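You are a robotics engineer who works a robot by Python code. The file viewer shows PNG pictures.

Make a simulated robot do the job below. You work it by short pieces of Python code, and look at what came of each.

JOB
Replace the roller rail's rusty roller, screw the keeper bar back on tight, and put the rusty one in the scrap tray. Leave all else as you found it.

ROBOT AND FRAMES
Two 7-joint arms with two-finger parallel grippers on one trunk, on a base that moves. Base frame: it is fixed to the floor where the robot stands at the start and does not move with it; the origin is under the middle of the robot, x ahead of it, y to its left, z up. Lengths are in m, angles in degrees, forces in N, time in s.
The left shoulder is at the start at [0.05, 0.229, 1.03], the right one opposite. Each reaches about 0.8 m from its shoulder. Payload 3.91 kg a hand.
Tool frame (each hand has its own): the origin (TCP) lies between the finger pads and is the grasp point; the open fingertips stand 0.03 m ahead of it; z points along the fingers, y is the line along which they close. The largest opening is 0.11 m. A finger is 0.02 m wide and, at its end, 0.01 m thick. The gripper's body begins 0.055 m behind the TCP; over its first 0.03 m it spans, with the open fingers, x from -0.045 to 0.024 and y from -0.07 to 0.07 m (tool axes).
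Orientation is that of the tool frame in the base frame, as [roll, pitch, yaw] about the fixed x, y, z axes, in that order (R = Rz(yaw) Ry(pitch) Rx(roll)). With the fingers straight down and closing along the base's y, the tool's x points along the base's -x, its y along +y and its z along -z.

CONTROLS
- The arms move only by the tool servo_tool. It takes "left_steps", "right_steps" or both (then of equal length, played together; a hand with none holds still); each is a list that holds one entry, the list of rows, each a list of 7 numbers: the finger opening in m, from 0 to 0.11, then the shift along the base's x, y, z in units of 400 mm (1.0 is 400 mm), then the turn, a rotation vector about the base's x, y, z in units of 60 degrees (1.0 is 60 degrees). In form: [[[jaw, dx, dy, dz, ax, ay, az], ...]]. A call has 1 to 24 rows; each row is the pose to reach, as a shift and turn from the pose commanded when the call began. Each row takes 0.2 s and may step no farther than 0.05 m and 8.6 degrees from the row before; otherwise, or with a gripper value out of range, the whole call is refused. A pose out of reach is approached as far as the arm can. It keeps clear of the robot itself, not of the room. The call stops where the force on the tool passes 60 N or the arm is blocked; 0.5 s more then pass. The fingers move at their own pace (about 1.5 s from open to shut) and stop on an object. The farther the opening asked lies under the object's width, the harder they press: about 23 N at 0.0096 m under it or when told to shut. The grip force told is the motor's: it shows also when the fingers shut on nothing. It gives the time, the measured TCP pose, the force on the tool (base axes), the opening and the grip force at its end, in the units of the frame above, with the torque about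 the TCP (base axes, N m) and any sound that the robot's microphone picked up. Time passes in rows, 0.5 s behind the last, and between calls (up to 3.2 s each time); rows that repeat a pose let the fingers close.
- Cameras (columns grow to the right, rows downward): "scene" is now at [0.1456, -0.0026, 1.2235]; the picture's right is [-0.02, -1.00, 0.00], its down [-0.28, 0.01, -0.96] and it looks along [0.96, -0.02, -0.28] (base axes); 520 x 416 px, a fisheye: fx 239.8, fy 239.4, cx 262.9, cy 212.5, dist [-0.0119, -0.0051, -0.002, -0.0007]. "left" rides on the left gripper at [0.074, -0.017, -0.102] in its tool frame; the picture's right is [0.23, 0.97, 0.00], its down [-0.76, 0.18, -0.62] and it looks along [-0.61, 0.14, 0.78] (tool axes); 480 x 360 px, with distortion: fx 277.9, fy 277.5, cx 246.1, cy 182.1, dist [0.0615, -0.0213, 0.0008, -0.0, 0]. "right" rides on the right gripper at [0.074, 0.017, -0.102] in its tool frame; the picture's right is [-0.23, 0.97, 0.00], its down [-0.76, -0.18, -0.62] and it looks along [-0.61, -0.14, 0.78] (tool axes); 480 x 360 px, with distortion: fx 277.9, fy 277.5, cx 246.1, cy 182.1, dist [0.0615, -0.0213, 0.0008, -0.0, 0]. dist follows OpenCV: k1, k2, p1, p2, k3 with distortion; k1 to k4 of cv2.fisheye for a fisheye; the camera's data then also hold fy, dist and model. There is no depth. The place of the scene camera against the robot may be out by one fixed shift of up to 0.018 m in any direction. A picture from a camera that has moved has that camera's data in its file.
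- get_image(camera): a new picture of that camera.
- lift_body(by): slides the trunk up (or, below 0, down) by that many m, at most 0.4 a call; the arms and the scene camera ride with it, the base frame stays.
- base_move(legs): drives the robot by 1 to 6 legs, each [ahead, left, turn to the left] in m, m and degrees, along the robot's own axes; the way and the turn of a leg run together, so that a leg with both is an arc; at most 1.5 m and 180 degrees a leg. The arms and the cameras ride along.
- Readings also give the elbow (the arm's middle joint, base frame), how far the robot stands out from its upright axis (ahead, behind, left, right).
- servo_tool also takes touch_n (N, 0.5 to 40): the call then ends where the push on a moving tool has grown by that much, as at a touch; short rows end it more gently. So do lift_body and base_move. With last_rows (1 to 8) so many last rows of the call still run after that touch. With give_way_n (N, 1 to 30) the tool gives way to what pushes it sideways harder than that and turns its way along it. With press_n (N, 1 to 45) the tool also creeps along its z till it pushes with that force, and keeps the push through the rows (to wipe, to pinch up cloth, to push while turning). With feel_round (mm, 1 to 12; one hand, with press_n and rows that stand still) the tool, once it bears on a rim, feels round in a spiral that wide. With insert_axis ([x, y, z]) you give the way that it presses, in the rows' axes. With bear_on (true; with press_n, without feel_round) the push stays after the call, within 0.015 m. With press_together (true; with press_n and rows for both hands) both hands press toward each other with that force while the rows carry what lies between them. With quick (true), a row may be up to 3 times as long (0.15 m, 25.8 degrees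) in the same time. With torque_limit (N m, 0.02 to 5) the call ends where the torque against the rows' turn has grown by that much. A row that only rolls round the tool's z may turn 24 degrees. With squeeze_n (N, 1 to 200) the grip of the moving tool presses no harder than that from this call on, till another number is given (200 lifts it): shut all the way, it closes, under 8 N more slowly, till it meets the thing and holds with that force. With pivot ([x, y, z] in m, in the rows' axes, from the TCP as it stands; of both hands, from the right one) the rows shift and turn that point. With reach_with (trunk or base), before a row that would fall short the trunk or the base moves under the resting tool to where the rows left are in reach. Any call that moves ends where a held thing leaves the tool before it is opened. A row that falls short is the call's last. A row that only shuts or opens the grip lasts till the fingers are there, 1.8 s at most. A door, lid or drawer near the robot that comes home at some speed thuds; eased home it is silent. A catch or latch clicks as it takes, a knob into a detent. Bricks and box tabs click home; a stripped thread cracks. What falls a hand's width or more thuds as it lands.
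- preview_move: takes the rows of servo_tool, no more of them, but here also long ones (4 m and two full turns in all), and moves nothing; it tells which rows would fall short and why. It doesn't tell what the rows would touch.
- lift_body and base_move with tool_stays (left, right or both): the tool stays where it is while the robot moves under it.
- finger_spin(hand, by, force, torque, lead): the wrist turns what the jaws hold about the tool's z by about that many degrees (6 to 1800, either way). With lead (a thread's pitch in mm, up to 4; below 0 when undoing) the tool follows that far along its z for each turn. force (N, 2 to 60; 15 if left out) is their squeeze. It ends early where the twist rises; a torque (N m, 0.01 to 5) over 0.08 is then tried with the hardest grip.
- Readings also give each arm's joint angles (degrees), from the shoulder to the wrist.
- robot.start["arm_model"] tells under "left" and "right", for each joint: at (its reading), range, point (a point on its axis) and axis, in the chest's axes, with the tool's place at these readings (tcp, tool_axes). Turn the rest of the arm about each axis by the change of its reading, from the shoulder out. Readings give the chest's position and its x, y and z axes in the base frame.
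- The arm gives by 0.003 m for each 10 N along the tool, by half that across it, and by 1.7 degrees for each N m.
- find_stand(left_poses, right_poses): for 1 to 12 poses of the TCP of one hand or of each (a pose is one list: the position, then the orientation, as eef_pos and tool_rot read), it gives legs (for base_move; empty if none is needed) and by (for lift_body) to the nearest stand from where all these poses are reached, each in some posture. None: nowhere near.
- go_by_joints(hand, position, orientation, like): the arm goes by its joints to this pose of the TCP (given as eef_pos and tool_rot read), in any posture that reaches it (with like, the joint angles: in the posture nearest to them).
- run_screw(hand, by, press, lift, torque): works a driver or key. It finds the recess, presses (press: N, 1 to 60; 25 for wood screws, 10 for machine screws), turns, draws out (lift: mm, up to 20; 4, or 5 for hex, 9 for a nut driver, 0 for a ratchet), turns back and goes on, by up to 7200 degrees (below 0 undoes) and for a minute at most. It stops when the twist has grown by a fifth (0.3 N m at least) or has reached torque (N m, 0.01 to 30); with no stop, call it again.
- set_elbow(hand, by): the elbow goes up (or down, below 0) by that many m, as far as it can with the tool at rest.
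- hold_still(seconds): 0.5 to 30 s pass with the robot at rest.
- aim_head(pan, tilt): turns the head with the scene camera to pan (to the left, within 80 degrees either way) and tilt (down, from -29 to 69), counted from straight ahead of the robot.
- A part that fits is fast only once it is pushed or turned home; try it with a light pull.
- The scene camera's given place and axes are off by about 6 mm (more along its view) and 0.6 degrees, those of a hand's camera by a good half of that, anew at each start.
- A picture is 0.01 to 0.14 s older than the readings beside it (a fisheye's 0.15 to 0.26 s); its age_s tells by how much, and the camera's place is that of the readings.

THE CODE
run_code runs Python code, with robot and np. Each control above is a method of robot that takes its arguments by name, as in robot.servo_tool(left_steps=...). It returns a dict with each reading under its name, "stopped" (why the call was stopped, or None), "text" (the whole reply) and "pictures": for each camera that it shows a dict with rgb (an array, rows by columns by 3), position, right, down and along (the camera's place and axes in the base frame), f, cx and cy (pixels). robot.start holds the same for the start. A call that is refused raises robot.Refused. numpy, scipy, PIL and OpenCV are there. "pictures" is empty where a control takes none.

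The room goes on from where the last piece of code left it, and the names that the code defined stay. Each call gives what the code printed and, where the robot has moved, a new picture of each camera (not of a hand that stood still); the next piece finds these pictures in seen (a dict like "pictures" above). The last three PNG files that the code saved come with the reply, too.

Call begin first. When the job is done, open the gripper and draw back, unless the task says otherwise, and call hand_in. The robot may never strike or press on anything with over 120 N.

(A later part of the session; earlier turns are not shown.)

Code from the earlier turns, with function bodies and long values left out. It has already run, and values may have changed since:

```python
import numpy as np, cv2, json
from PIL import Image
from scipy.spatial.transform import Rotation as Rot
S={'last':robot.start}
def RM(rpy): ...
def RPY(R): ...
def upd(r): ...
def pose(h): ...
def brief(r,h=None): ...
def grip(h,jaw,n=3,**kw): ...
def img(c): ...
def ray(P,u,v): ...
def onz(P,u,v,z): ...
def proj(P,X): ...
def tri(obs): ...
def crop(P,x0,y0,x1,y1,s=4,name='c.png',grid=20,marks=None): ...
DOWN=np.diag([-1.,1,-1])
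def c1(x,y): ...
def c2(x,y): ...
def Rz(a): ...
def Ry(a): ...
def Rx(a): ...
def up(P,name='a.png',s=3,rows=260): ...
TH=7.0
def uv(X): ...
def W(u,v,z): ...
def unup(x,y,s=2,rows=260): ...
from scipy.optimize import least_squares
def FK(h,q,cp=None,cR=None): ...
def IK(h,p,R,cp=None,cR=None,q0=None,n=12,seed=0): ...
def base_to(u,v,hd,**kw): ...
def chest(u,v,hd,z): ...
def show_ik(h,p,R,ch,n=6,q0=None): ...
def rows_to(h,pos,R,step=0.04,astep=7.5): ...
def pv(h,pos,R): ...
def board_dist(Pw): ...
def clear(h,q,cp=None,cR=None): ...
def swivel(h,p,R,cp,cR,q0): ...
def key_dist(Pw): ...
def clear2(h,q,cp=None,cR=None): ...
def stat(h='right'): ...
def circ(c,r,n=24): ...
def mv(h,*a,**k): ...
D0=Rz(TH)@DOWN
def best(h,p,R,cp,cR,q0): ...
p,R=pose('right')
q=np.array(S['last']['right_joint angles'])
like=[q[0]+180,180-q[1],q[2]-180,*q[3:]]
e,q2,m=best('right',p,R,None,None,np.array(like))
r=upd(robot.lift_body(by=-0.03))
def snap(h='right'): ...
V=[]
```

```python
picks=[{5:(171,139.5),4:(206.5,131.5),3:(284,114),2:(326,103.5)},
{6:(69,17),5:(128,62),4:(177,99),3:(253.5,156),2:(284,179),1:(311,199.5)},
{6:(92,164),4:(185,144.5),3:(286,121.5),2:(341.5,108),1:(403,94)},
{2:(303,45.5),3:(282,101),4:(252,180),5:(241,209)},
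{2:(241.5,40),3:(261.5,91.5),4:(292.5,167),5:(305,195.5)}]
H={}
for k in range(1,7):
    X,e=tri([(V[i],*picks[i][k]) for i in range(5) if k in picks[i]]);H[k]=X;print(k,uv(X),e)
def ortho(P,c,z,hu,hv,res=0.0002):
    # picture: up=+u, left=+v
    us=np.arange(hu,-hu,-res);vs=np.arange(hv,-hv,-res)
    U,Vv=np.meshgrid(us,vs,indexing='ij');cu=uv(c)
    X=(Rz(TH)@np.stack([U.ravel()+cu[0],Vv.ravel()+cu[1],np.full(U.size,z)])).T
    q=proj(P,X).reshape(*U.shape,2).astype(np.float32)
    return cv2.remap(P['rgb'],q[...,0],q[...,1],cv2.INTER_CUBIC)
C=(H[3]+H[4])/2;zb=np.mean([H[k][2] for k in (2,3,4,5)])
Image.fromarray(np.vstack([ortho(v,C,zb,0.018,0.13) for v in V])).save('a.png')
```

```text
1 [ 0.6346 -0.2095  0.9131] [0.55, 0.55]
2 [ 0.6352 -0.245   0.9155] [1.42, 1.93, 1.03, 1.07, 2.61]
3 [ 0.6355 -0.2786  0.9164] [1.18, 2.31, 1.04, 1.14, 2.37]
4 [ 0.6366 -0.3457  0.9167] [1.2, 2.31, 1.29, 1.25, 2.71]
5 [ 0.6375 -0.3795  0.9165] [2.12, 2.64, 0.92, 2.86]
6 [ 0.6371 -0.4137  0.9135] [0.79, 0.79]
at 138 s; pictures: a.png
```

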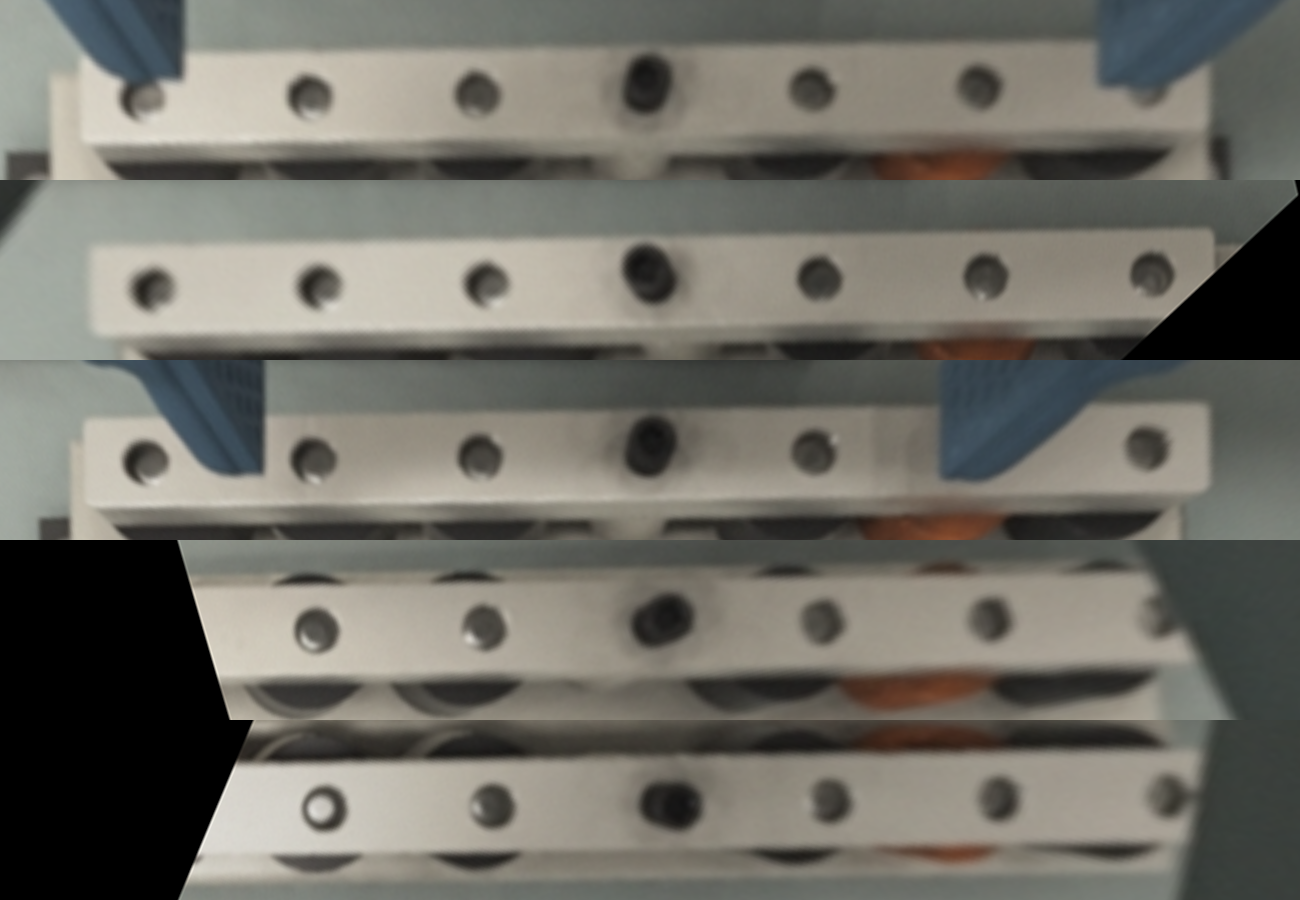

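```python
op=[{1:(143,98),2:(310,96),3:(477,94),4:(812,89),5:(979,87)},
{1:(153,289),2:(319,287),3:(486,284),4:(819,278),5:(986,276),6:(1152,274)},
{1:(146,462),2:(313,459),3:(480,457),4:(814,451),6:(1147,447)},
{2:(317,630),3:(484,627),4:(822,621),5:(990,619)},
{2:(324,808),3:(492,806),4:(830,801),5:(999,798)}]
cu=uv(C);OBS=[]
for i in range(5):
    for k,(x,y) in op[i].items():
        X=W(cu[0]+0.018-(y-180*i)*0.0002,cu[1]+0.13-x*0.0002,zb);OBS.append((V[i],k,proj(V[i],X)[0],i))
def cal(P,c):
    Q=dict(P);M=np.stack([P['right'],P['down'],P['along']],1)
    Q['position']=P['position']+M@c[:3];M=M@Rot.from_rotvec(c[3:6]).as_matrix()
    Q['right'],Q['down'],Q['along']=M.T;return Q
IDX={1:3,2:2,3:1,4:-1,5:-2,6:-3,0:0}
def hole(m,k): return W(m[0]-np.sin(m[3])*IDX[k]*m[4],m[1]+np.cos(m[3])*IDX[k]*m[4],m[2])
def jit(P,j):
    Q=dict(P);Rj=Rot.from_rotvec(j[3:]).as_matrix()
    Q['position']=P['tcp']+Rj@(P['position']-P['tcp'])+j[:3]
    for n in('right','down','along'):Q[n]=Rj@P[n]
    return Q
def f(x):
    c,m,J=x[:6],x[6:11],x[11:].reshape(-1,6)
    Ps=[cal(jit(V[i],J[i]),c) for i in range(5)]
    r=[(proj(Ps[i],hole(m,k))[0]-q)/0.3 for P,k,q,i in OBS]
    return np.r_[np.ravel(r),c[:3]/0.003,c[3:]/0.006,J[:,:3].ravel()/0.0003,J[:,3:].ravel()/0.0015]
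s=least_squares(f,np.r_[np.zeros(6),0.636,-0.312,0.916,0,0.0335,np.zeros(30)],x_scale=0.001)
CAL=s.x[:6];M=s.x[6:11];print('cal mm',CAL[:3]*1000,'deg',np.degrees(CAL[3:]));print(M,np.degrees(M[3]),'rms',np.sqrt(np.mean(s.fun[:2*len(OBS)]**2))*.3)
print(np.sqrt(np.diag(np.linalg.inv(s.jac.T@s.jac)))[:11]*1000);print(s.x[11:].reshape(-1,6)*1000)
P=cal(V[2],CAL);p,R=P['tcp'],P['R']
tips=[p+R@np.array([sx*.01,sy*.055,.03]) for sx in(-1,1) for sy in(-1,1)]
print(proj(P,tips),proj(V[2],tips))
crop(P,110,80,400,200,5,'b.png',10,marks=proj(P,tips))
```

```text
cal mm [-1.2836  0.8873  0.7892] deg [ 0.308  -0.1582 -0.0648]
[ 0.6356 -0.3135  0.9152  0.015   0.0335] 0.8608348436692563 rms 0.13344062763109002
[0.6568 1.9947 2.42   2.6388 3.815  4.7009 0.2421 0.2473 3.4282 5.7436
 0.3076]
[[ 0.0039 -0.2346  0.0326 -0.8979 -0.0681  0.4179]
 [-0.1337  0.0876  0.4124  1.3349  0.1146 -0.7837]
 [ 0.0888  0.0409  0.0905  0.0852 -0.1468 -0.026 ]
 [ 0.0456  0.0056 -0.2215  0.657   0.112   0.1981]
 [-0.0046  0.1004 -0.3141  1.0658  0.2139  0.1643]]
[[161.3076 176.0249]
 [356.8856 137.9458]
 [145.7169 147.0799]
 [357.576  101.8955]] [[158.631  176.1693]
 [352.937  138.282 ]
 [142.8399 147.4547]
 [353.3694 102.5944]]
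at 138 s; pictures: b.png
```

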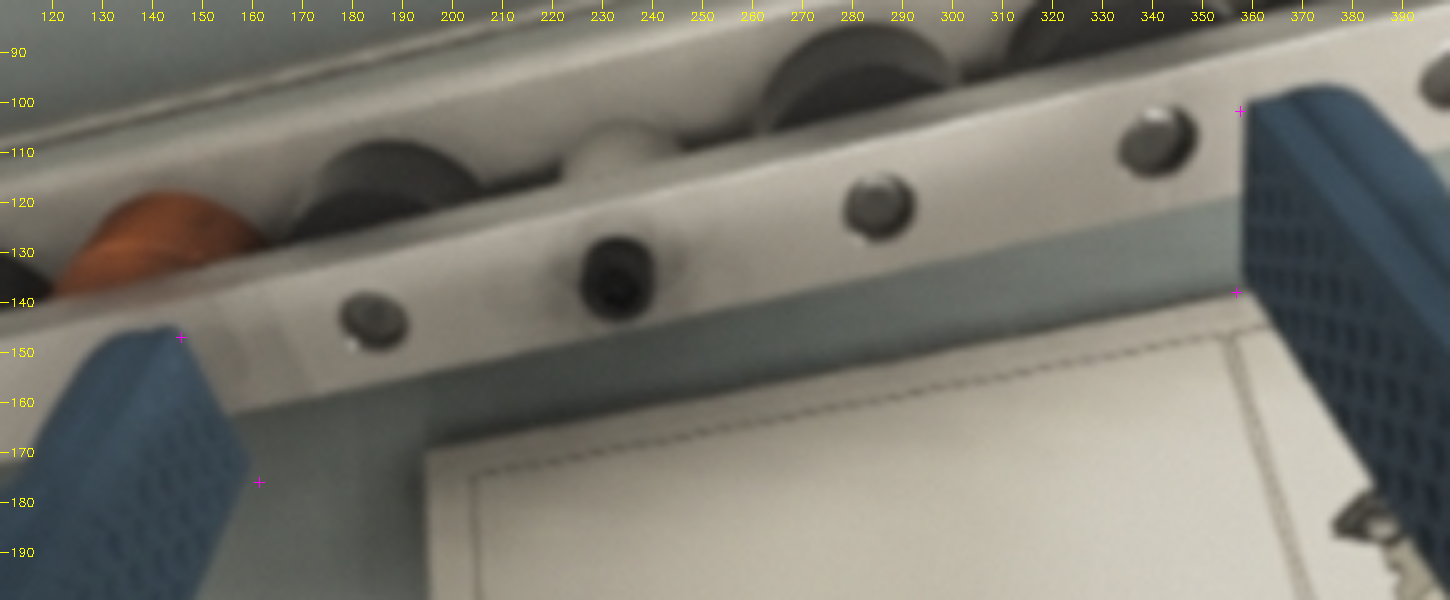

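```python
FC=np.array([[159.3,172.0],[358.5,136.0],[144.5,145.0],[358.7,99.7]])
def f2(x):
    r=f(x[:-1]);P=cal(V[2],x[:6]);p,R=P['tcp'],P['R']
    tips=[p+R@np.array([sx*.01,sy*(.055+x[-1]),.03]) for sx in(-1,1) for sy in(-1,1)]
    return np.r_[r,(proj(P,tips)-FC).ravel()/1.0,x[-1]/0.001]
s=least_squares(f2,np.r_[s.x,0],x_scale=0.001)
CAL=s.x[:6];M=s.x[6:11];print('cal mm',CAL[:3]*1000,'deg',np.degrees(CAL[3:]),s.x[-1]);print(M,np.degrees(M[3]),s.fun[-9:])
def sn(h='right'):
    P=snap(h); return cal(P,CAL) if h=='right' else P
mv('right',W(0.64,-0.36,1.08),Rz(TH-40)@DOWN,quiet=True,step=0.03)
K=[]
for yaw,u,v,z in [(0,0.77,-0.53,1.07),(-55,0.78,-0.52,1.06),(25,0.775,-0.54,1.06)]:
    mv('right',W(u,v,z),Rz(TH+yaw)@DOWN,quiet=True,step=0.03);stat()
    K.append(sn())
for i,n in enumerate('abc'): crop(K[i],130,40,370,240,5,n+'.png',10)
```

```text
cal mm [-1.4583  2.3111 -0.2614] deg [ 0.2938 -0.0382 -0.2993] 0.0010078441534570996
[ 0.6356 -0.3134  0.9179  0.0197  0.0334] 1.131418030386064 [ 0.6429  1.5279 -0.5394 -0.4061 -0.0074 -0.4542  0.253  -0.1598  1.0078]
  tcp [ 0.7704 -0.5305  1.0688] q [118.3, 51.3, -115.6, 75.6, -73.1, 91.7, -151.8] elb [ 0.496 -0.656  1.245] clear [0.217 0.265] chest z 1.1549
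  tcp [ 0.7807 -0.5175  1.0587] q [118.7, 47.8, -119.7, 73.0, -69.7, 88.6, -97.1] elb [ 0.509 -0.639  1.249] clear [0.198 0.254] chest z 1.1517
SHORT ['right hand out of reach, approached as far as the arm can: row 11 (row 11: joint 7 at its end (1 is at the shoulder); short by 0.001 m and 5.0 degrees)']
  tcp [ 0.7749 -0.5399  1.0601] q [108.1, 53.5, -101.4, 73.9, -80.3, 96.0, -172.6] elb [ 0.504 -0.656  1.212] clear [0.218 0.252] chest z 1.1549
at 149 s; pictures: scene, right, a.png, b.png, c.png
```

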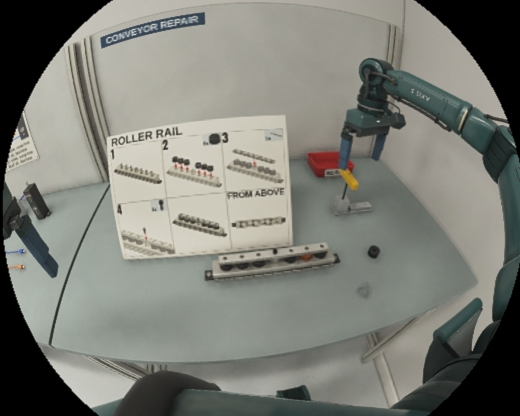

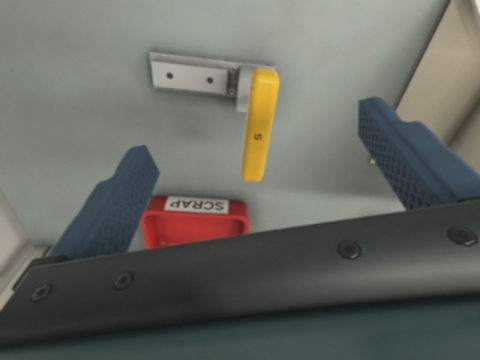

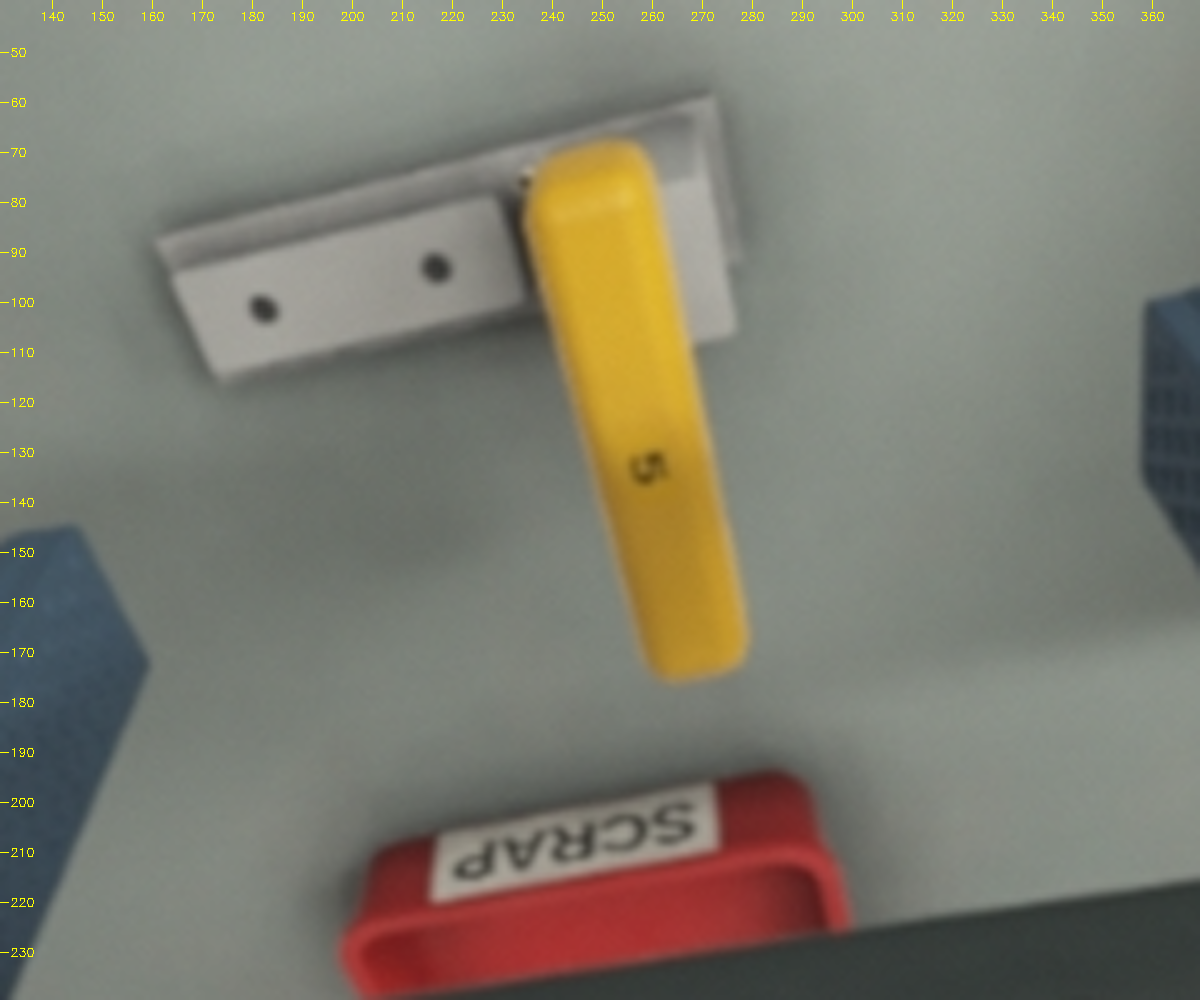

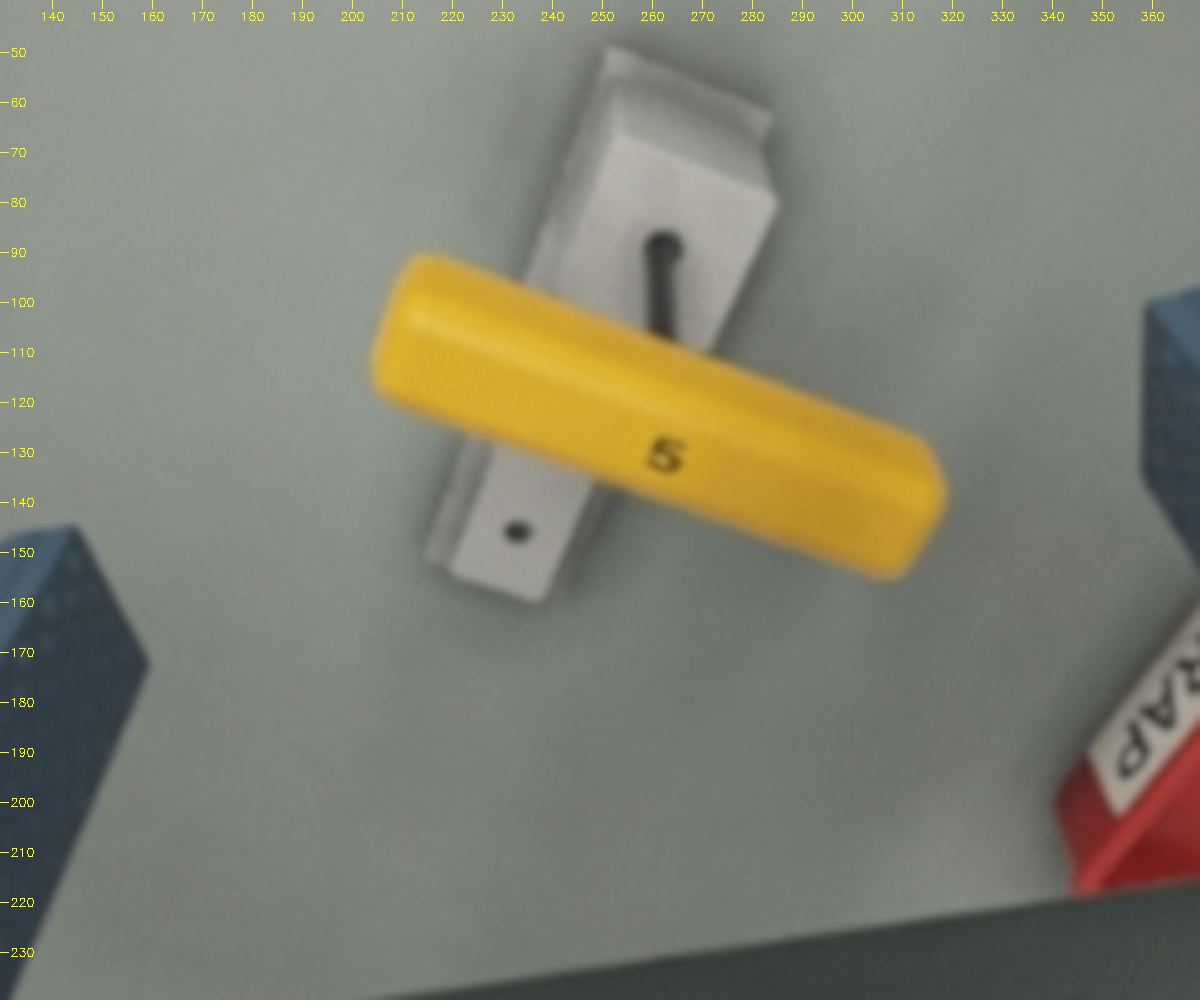

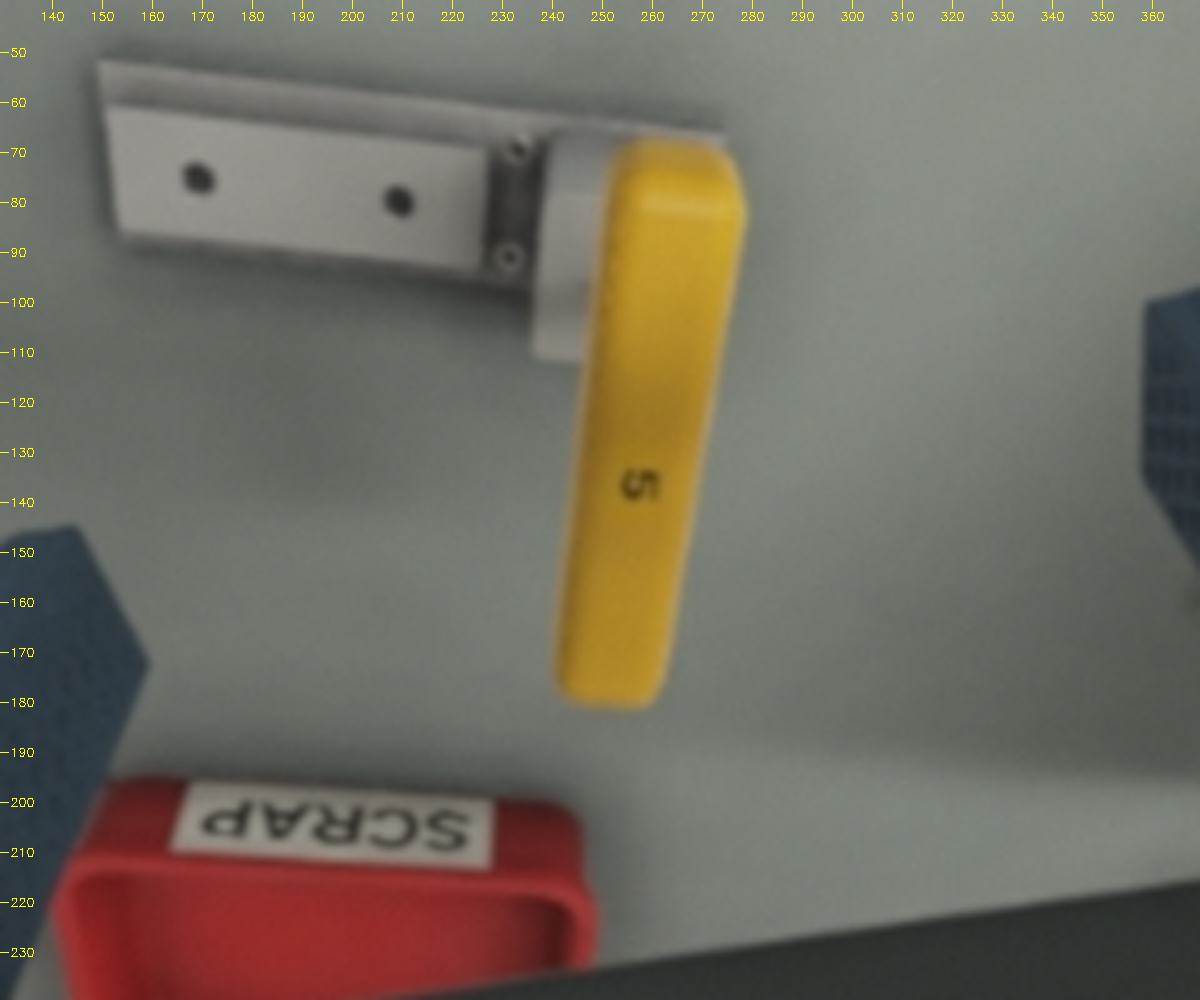

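```python
KT,e=tri([(K[0],259.2,133.3),(K[1],262.6,130.6),(K[2],257.5,136.6)]);print('5',uv(KT),e)
HA,e=tri([(K[0],182.2,101.3),(K[1],233.0,145.8),(K[2],169.2,75.2)]);print('holeA',uv(HA),e)
HB=onz(K[0],216.8,93.2,HA[2]);print(uv(HB),uv(onz(K[2],209.3,79.8,HA[2])))
BK,e=tri([(K[0],277,106),(K[1],285.3,79.8)]);print('block top corner',uv(BK),e)
KH=onz(K[1],262.2,89.2,BK[2]);print('keyhole',uv(KH))
X,e=tri([(K[0],160.3,87.6),(K[1],214.5,150.5),(K[2],149,51.5)]);print('plate',uv(X),e)
Image.fromarray(np.hstack([ortho(k,KT,KT[2]-0.002,0.055,0.03,0.00015) for k in K])).save('a.png')
```

```text
5 [ 0.796  -0.5306  0.9895] [0.86, 0.24, 0.99]
holeA [ 0.801  -0.6158  0.874 ] [1.03, 0.25, 1.06]
[ 0.8012 -0.5765  0.874 ] [ 0.7992 -0.5751  0.874 ]
block top corner [ 0.8153 -0.515   0.9073] [0.15, 0.15]
keyhole [ 0.7997 -0.5304  0.9073]
plate [ 0.7838 -0.6361  0.8654] [1.54, 0.5, 1.11]
at 149 s; pictures: a.png
```

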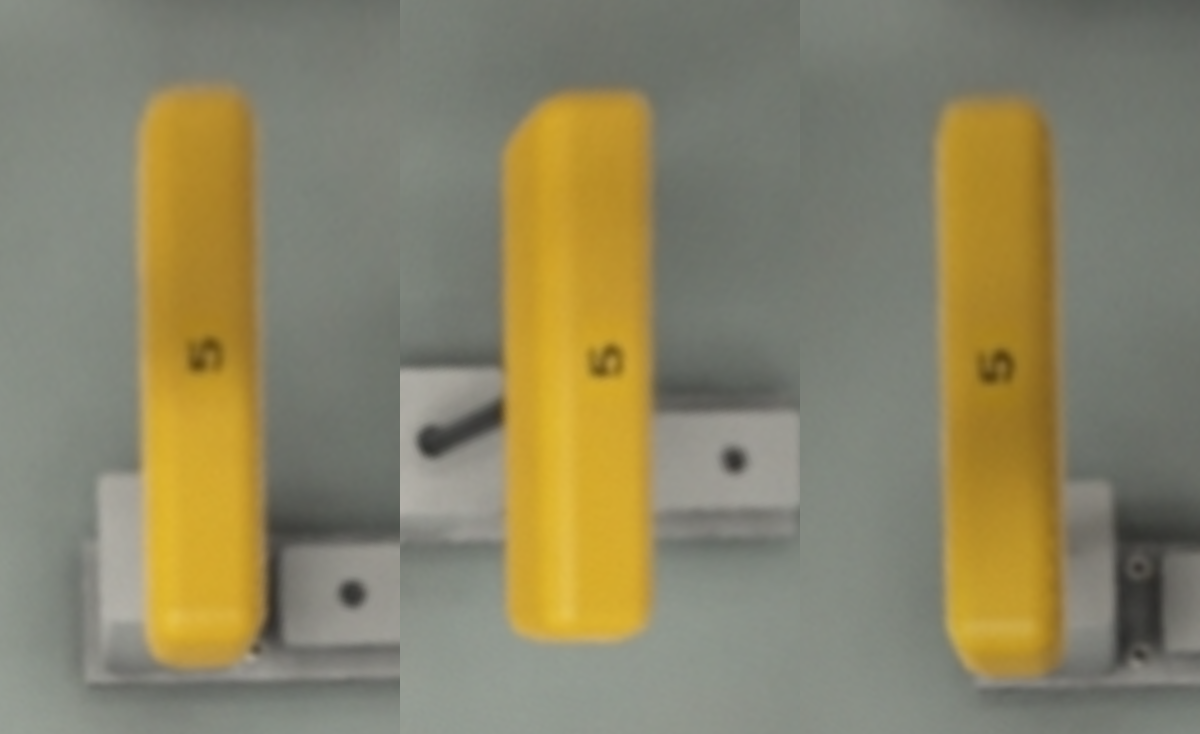

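```python
for yaw,tilt,u,v,z in [(-90,0,0.785,-0.515,1.045),(-90,25,0.785,-0.525,1.04)]:
    mv('right',W(u,v,z),Rz(TH+yaw)@Ry(-tilt)@DOWN,quiet=True,step=0.03);stat()
    K.append(sn())
crop(K[3],170,20,350,220,5,'a.png',10);crop(K[4],170,0,350,200,5,'b.png',10)
```

```text
tcp [ 0.7854 -0.515   1.0444] q [108.4, 49.5, -105.1, 72.5, -78.5, 92.6, -60.4] elb [ 0.514 -0.644  1.219] clear [0.187 0.237] chest z 1.153
  tcp [ 0.7851 -0.5252  1.0411] q [112.1, 41.3, -115.4, 75.2, -91.3, 99.4, -53.7] elb [ 0.535 -0.608  1.236] clear [0.125 0.227] chest z 1.1518
at 154 s; pictures: scene, right, a.png, b.png
```

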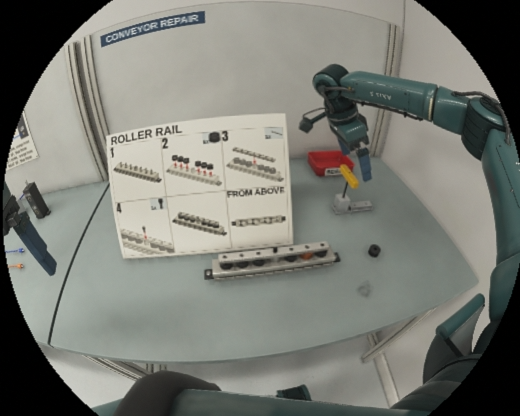

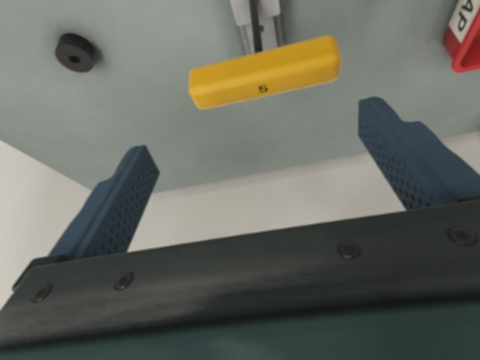

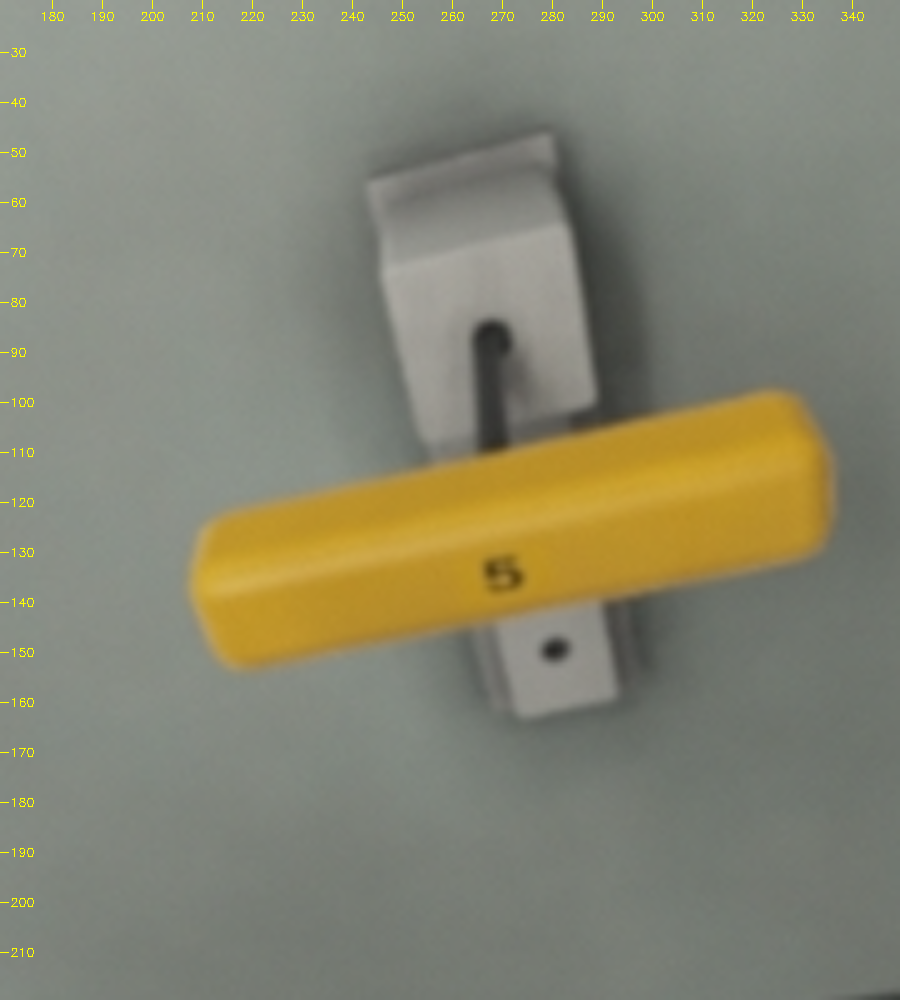

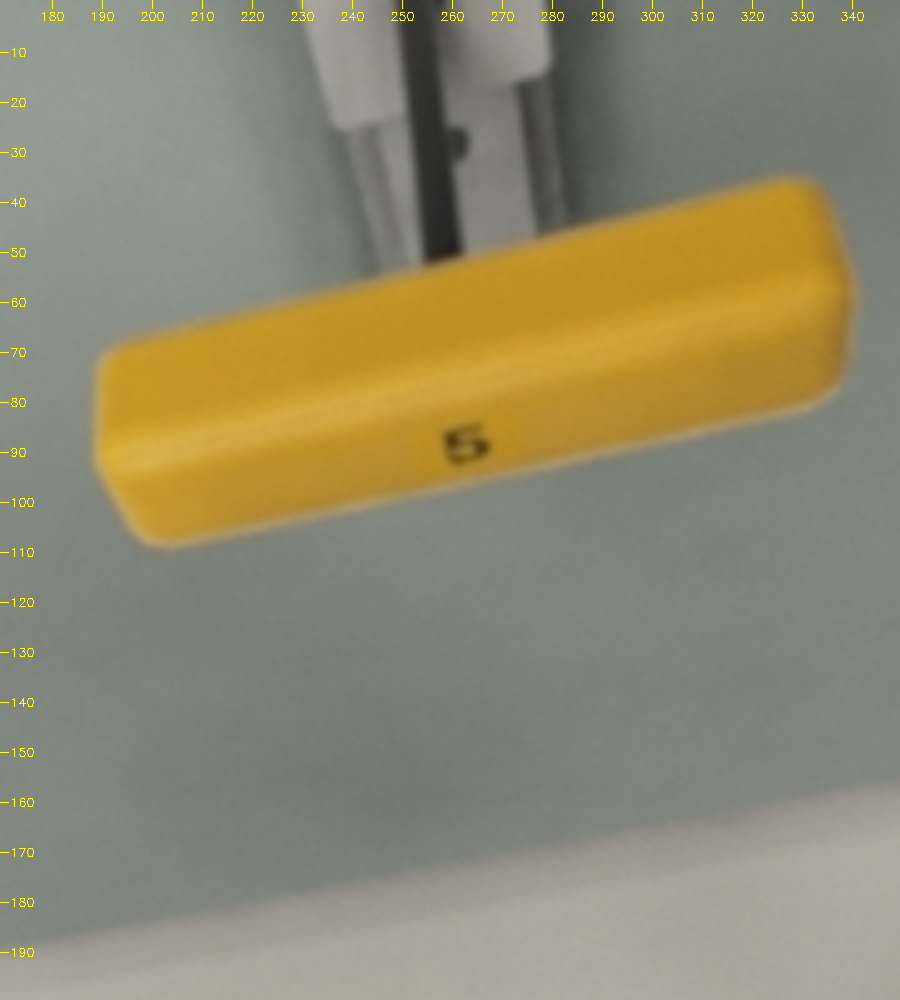

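```python
KT,e=tri([(K[0],259.2,133.3),(K[1],262.6,130.6),(K[2],257.5,136.6),(K[3],270.2,134.2),(K[4],262.8,88.2)]);print('5',uv(KT),e)
HA,e=tri([(K[0],182.2,101.3),(K[1],233.0,145.8),(K[2],169.2,75.2),(K[3],280.5,149.4)]);print('holeA',uv(HA),e)
BK,e=tri([(K[0],277,106),(K[1],285.3,79.8),(K[3],283.3,64)]);print('block top corner',uv(BK),e)
print('keyhole',uv(onz(K[1],262.2,89.2,BK[2])),uv(onz(K[3],268,87.2,BK[2])))
def onv(P,a,b,v):
    o,d=ray(P,a,b);o=uv(o);d=uv(d);return o+d*(v-o[1])/d[1]
for P,pts in [(K[3],[(267.2,92),(268.0,108)]),(K[4],[(252.7,2),(258.2,49)]),(K[1],[(261.4,93),(262,105)])]:
    print([onv(P,*q,-0.5305).round(4) for q in pts])
print('handle bottom edge',onv(K[4],200,66.5,-0.5225),onv(K[4],320,36.2,-0.5225))
print('ends',onv(K[4],188.3,88,-0.5245),onv(K[4],340.5,56,-0.5245))
```

```text
5 [ 0.7966 -0.5306  0.9881] [1.05, 0.58, 0.96, 0.69, 0.2]
holeA [ 0.8013 -0.6161  0.8726] [1.19, 0.25, 1.0, 0.51]
block top corner [ 0.8158 -0.5148  0.9054] [0.25, 0.8, 0.98]
keyhole [ 0.8    -0.531   0.9054] [ 0.7999 -0.5297  0.9054]
[array([ 0.7986, -0.5305,  0.9138]), array([ 0.7974, -0.5305,  0.9461])]
[array([ 0.799 , -0.5305,  0.9107]), array([ 0.7977, -0.5305,  0.9565])]
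[array([ 0.7984, -0.5305,  0.9178]), array([ 0.7978, -0.5305,  0.9447])]
handle bottom edge [ 0.7638 -0.5225  0.9694] [ 0.8312 -0.5225  0.9692]
ends [ 0.7559 -0.5245  0.9817] [ 0.8384 -0.5245  0.9848]
at 154 s; pictures: none, as the robot has not moved
```

```python
def go(h,pos,R,tol=0.0004,atol=0.25,it=3,**kw):
    r=mv(h,pos,R,quiet=True,**kw)
    kw.pop('jaw',None)
    for i in range(it):
        if r['stopped']: break
        p,Rm=pose(h);ep=np.array(pos)-p;ea=np.degrees(Rot.from_matrix(R@Rm.T).magnitude())
        if np.linalg.norm(ep)<tol and ea<atol: break
        r=mv(h,pos,R,quiet=True,**kw)
    p,Rm=pose(h);print('go',h,'err mm',(uv(p-np.array(pos))*1000).round(1),'deg',Rot.from_matrix(Rm@R.T).as_rotvec(degrees=True).round(1),'F',r[h+'_force'],'n',i if it else 0)
    return r
RK=Rz(TH+0.8)@Ry(-1.65)@DOWN
PK=W(0.7971,-0.5306,0.979)
mv('right',W(0.79,-0.53,1.06),Rz(TH-45)@DOWN,quiet=True,jaw=0.05)
go('right',PK-0.055*RK[:,2],RK);stat()
go('right',PK,RK,step=0.012);stat()
K1=sn();crop(K1,150,0,360,230,4,'a.png',10)
```

```text
go right err mm [ 0.4 -0.4  0.7] deg [ 0.  -0.  -0.3] F [1.0, -0.8, -0.7] n 2
  tcp [ 0.7959 -0.5311  1.0347] q [105.4, 50.4, -102.8, 70.3, -81.2, 91.1, -153.9] elb [ 0.517 -0.649  1.207] clear [0.194 0.229] chest z 1.1556
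go right err mm [-0.5 -0.4 -2.1] deg [-0.2  0.   0.1] F [-0.2, -0.5, 0.2] n 2
  tcp [ 0.7966 -0.531   0.9769] q [99.6, 51.4, -103.5, 72.1, -83.3, 84.7, -153.4] elb [ 0.516 -0.65   1.189] clear [0.174 0.174] chest z 1.1556
at 163 s; pictures: scene, right, a.png
```

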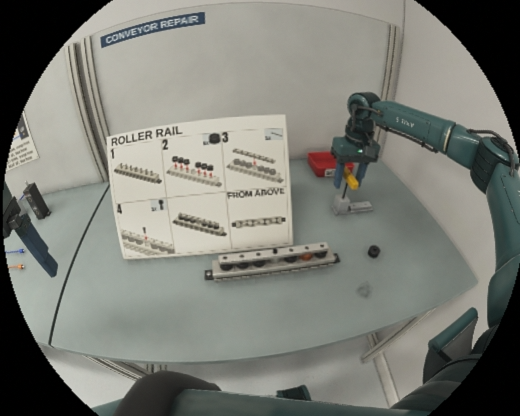

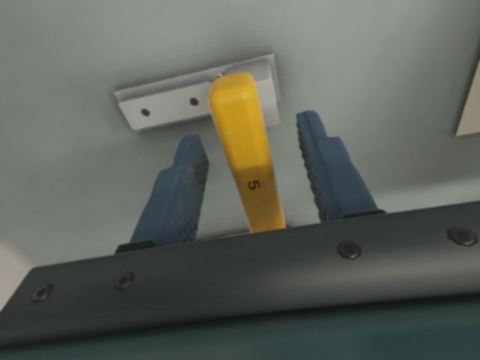

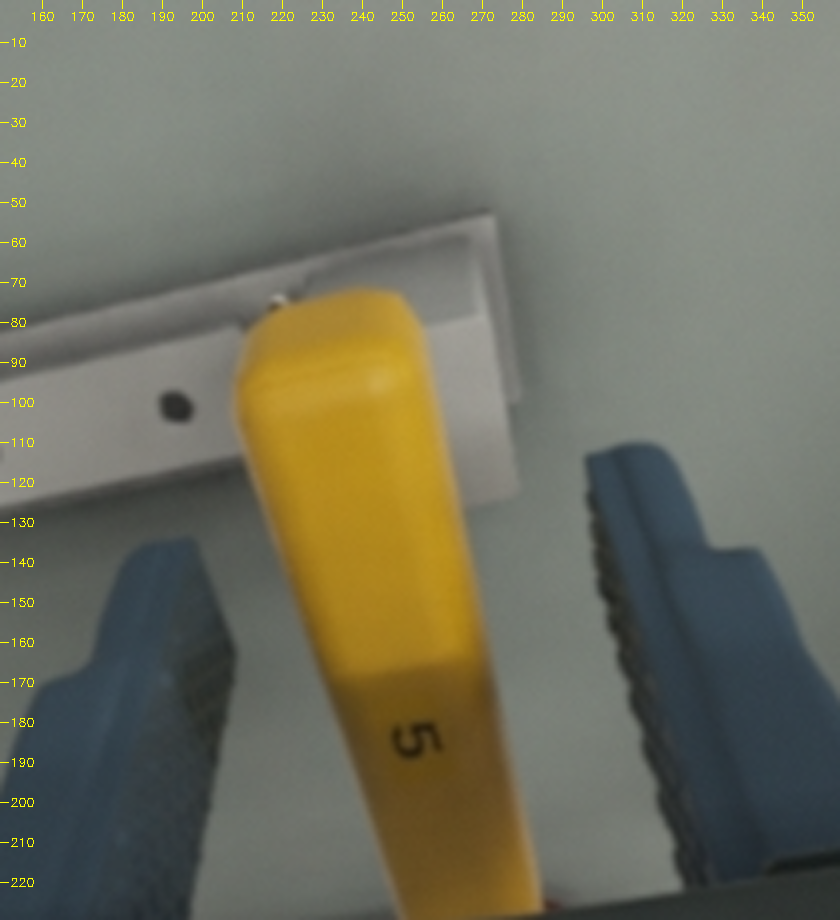

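```python
for i in range(4):
    r=upd(robot.hold_still(seconds=0.5));print(uv(r['right_eef_pos']),r['right_tool_rot'],r['chest position'],r['right_force'])
for d in [0.001,0.001,0.001,-0.001,-0.001,0]:
    r=mv('right',d=[0,0,d],quiet=True);print(d,uv(r['right_eef_pos']),r['right_tool_rot'],r['chest position'])
P=sn()
print('5 in tool frame', P['R'].T@(onz(P,253.5,184.5,KT[2])-P['tcp']), uv(onz(P,253.5,184.5,KT[2])))
```

```text
[ 0.7965 -0.5309  0.977 ] [-179.8, 1.6, -172.2] [0.2269, -0.2055, 1.1556] [0.1, -0.9, -0.2]
[ 0.7966 -0.5309  0.977 ] [-179.9, 1.6, -172.1] [0.2269, -0.2055, 1.1556] [-0.4, 0.4, 0.1]
[ 0.7966 -0.5309  0.977 ] [-179.9, 1.6, -172.1] [0.2269, -0.2055, 1.1556] [-0.4, 0.3, 0.0]
[ 0.7965 -0.5309  0.977 ] [-179.9, 1.6, -172.1] [0.2269, -0.2055, 1.1556] [0.8, -0.1, 0.2]
0.001 [ 0.7965 -0.5309  0.977 ] [-179.9, 1.6, -172.1] [0.2269, -0.2055, 1.1556]
0.001 [ 0.7969 -0.5322  0.98  ] [-179.9, 1.6, -172.1] [0.2269, -0.2055, 1.1556]
0.001 [ 0.7965 -0.5308  0.9808] [-179.9, 1.6, -172.1] [0.2269, -0.2054, 1.1556]
-0.001 [ 0.7967 -0.5307  0.9808] [-179.9, 1.6, -172.1] [0.2269, -0.2055, 1.1556]
-0.001 [ 0.7959 -0.5312  0.9792] [-179.9, 1.8, -172.1] [0.2269, -0.2055, 1.1556]
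0 [ 0.7959 -0.5313  0.9791] [-179.9, 1.8, -172.1] [0.2269, -0.2054, 1.1556]
5 in tool frame [-0.0024  0.0011 -0.009 ] [ 0.7979 -0.5302  0.9881]
at 168 s; pictures: scene
```

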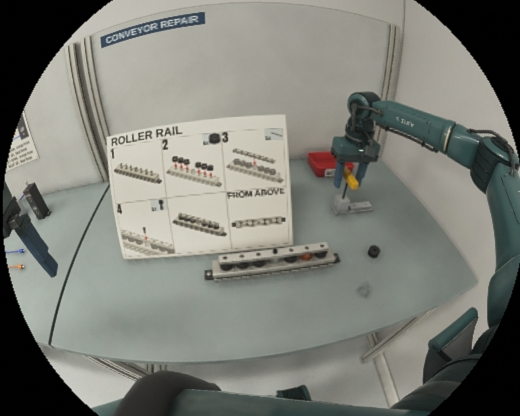

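```python
r=mv('right',d=W(0.001,0.0005,0),quiet=True);print(uv(r['right_eef_pos']))
r=grip('right',0.0,n=3,squeeze_n=200)
KEYP,KEYR=pose('right');print(uv(KEYP))
K2=sn();crop(K2,150,0,360,230,4,'a.png',10)
r=mv('right',d=-0.075*RK[:,2],step=0.008,touch_n=8);stat()
K3=sn();crop(K3,150,0,360,230,4,'b.png',10)
```

```text
[ 0.7975 -0.5312  0.9803]
right pos [0.8563, -0.4295, 0.9804] rot [179.9, 1.7, -172.1] F [0.4, 1.0, -0.7] T [0.07, 0.02, -0.02] gap 0.0174 gf 23.4
   right joints allow a turn about the tool's z of: [330.0, -10.0]
[ 0.7976 -0.5307  0.9804]
right pos [0.8541, -0.4295, 1.0536] rot [-180.0, 1.8, -172.1] F [0.2, 0.0, -1.7] T [0.0, -0.02, 0.0] gap 0.0174 gf 23.2
   right joints allow a turn about the tool's z of: [330.0, -10.0]
  tcp [ 0.7954 -0.5304  1.0536] q [107.4, 50.2, -102.4, 70.1, -80.8, 93.2, -154.2] elb [ 0.511 -0.647  1.214] clear [0.204 0.246] chest z 1.1556
at 174 s; pictures: scene, right, a.png, b.png
```

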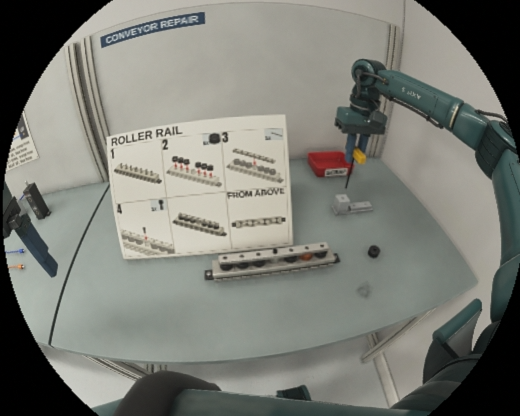

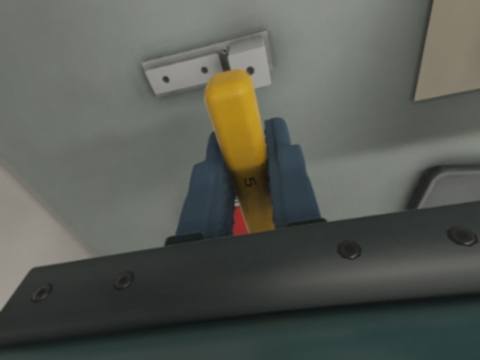

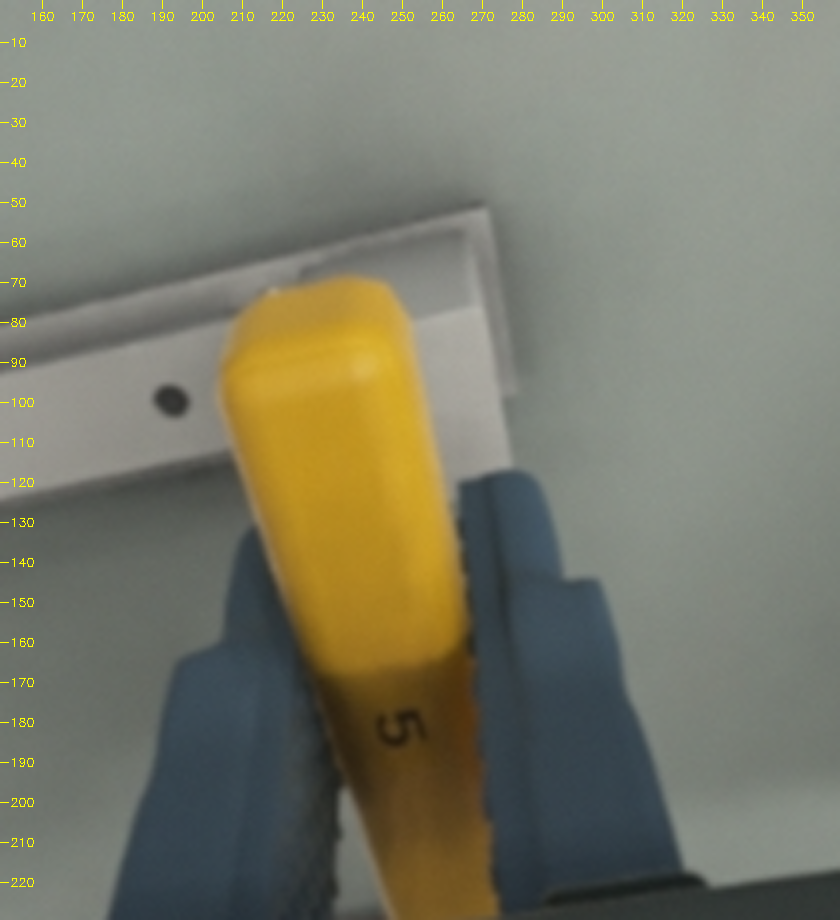

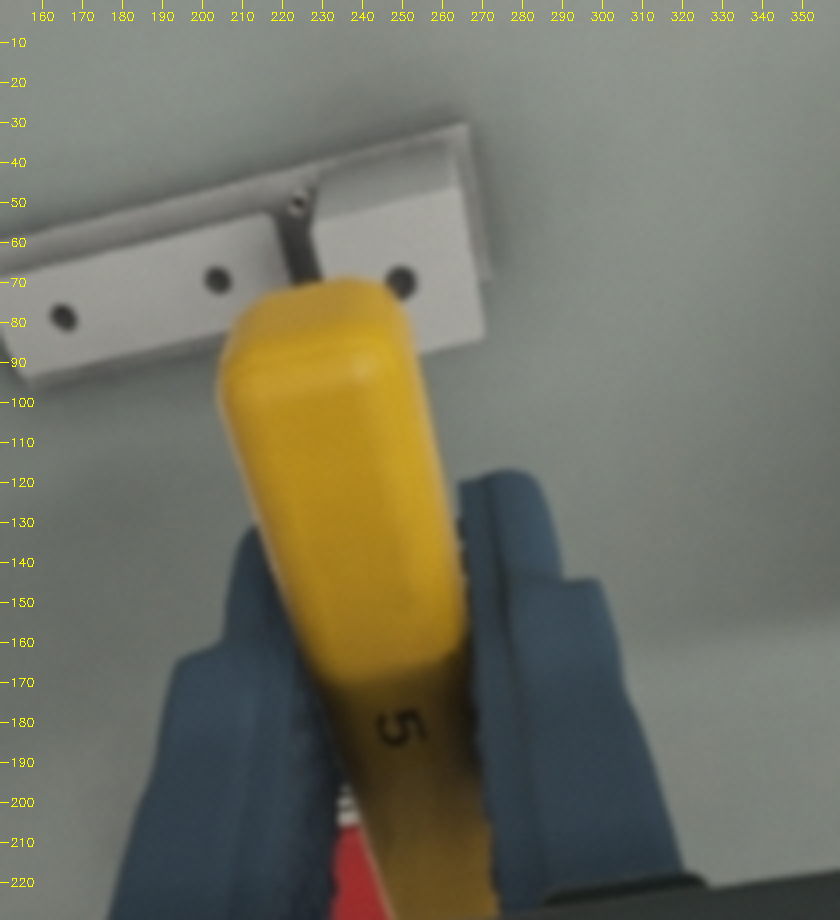

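```python
SC=hole(M,0);print('screw',uv(SC))
RL=Rz(TH+112)@Ry(65)@DOWN;PLv=W(0.595,-0.205,0.972)
ql=np.array(S['last']['left_joint angles']);print(ql,uv(pose('left')[0]))
e,q,m=best('left',PLv,RL,None,None,ql);print(e,q.round(0),m,uv(FK('left',q)[2][3]),uv(FK('left',q)[2][5]))
mv('left',W(0.52,0.0,1.10),Rz(TH+100)@Ry(15)@DOWN,astep=8.4)
pv('left',PLv+[0,0,0.05],RL)
```

```text
screw [ 0.6356 -0.3134  0.9179]
[110.8  65.5 -74.9 129.8 -60.2 109.2 -99.9] [0.4587 0.0498 1.1311]
0.00017265969986377555 [  69.   44.  -87.  122. -115.   23.    6.] 22.087384852813187 [0.4122 0.2304 1.0709] [ 0.5305 -0.0453  1.0523]
left pos [0.5165, 0.0638, 1.1] rot [179.6, -15.0, -72.5] F [-0.5, 0.7, 0.6] T [0.0, -0.02, 0.03] gap 0.1099 gf 0.1
   left joints allow a turn about the tool's z of: [150.0, -200.0]
PV every row is in reach
at 177 s; pictures: scene, left
```

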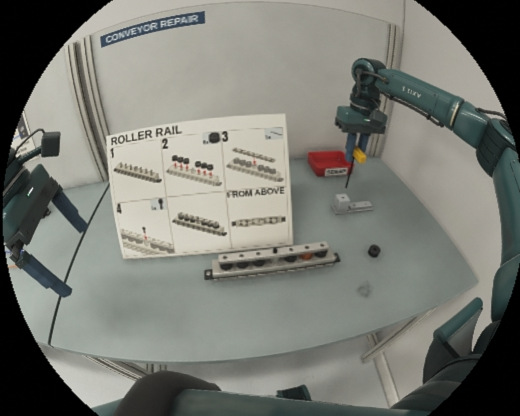

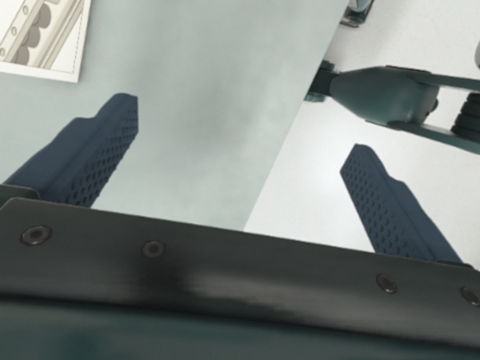

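```python
RL=Rz(TH+112)@Ry(75)@DOWN;PLv=W(0.592,-0.205,0.972)
mv('left',PLv+[0,0,0.05],RL,quiet=True)
mv('left',PLv,RL,step=0.015);print(S['last']['left_joint angles'])
RS_=Rz(TH-30)@DOWN
mv('right',W(0.66,-0.40,1.085),RS_,quiet=True,step=0.03)
go('right',[SC[0],SC[1],1.06],RS_,it=1,step=0.02);stat()
L1=snap('left');L1['rt']=pose('right');crop(L1,150,0,350,160,6,'a.png',10)
```

```text
left pos [0.6135, -0.1312, 0.9711] rot [-179.6, -74.8, -61.6] F [-1.1, -0.7, -0.5] T [0.0, -0.03, -0.01] gap 0.1099 gf 0.0
   left joints allow a turn about the tool's z of: [220.0, -210.0]
[64.1, 45.4, -88.6, 120.8, -117.7, 10.0, 3.2]
go right err mm [ 0.2 -0.3 -0.6] deg [ 0.  -0.2 -0.1] F [-0.4, -0.6, 0.2] n 0
  tcp [ 0.6358 -0.3136  1.0594] q [113.4, 38.9, -101.6, 107.9, -72.0, 87.8, -75.5] elb [ 0.536 -0.596  1.254] clear [0.237 0.31 ] chest z 1.1583
at 185 s; pictures: scene, right, left, a.png
```

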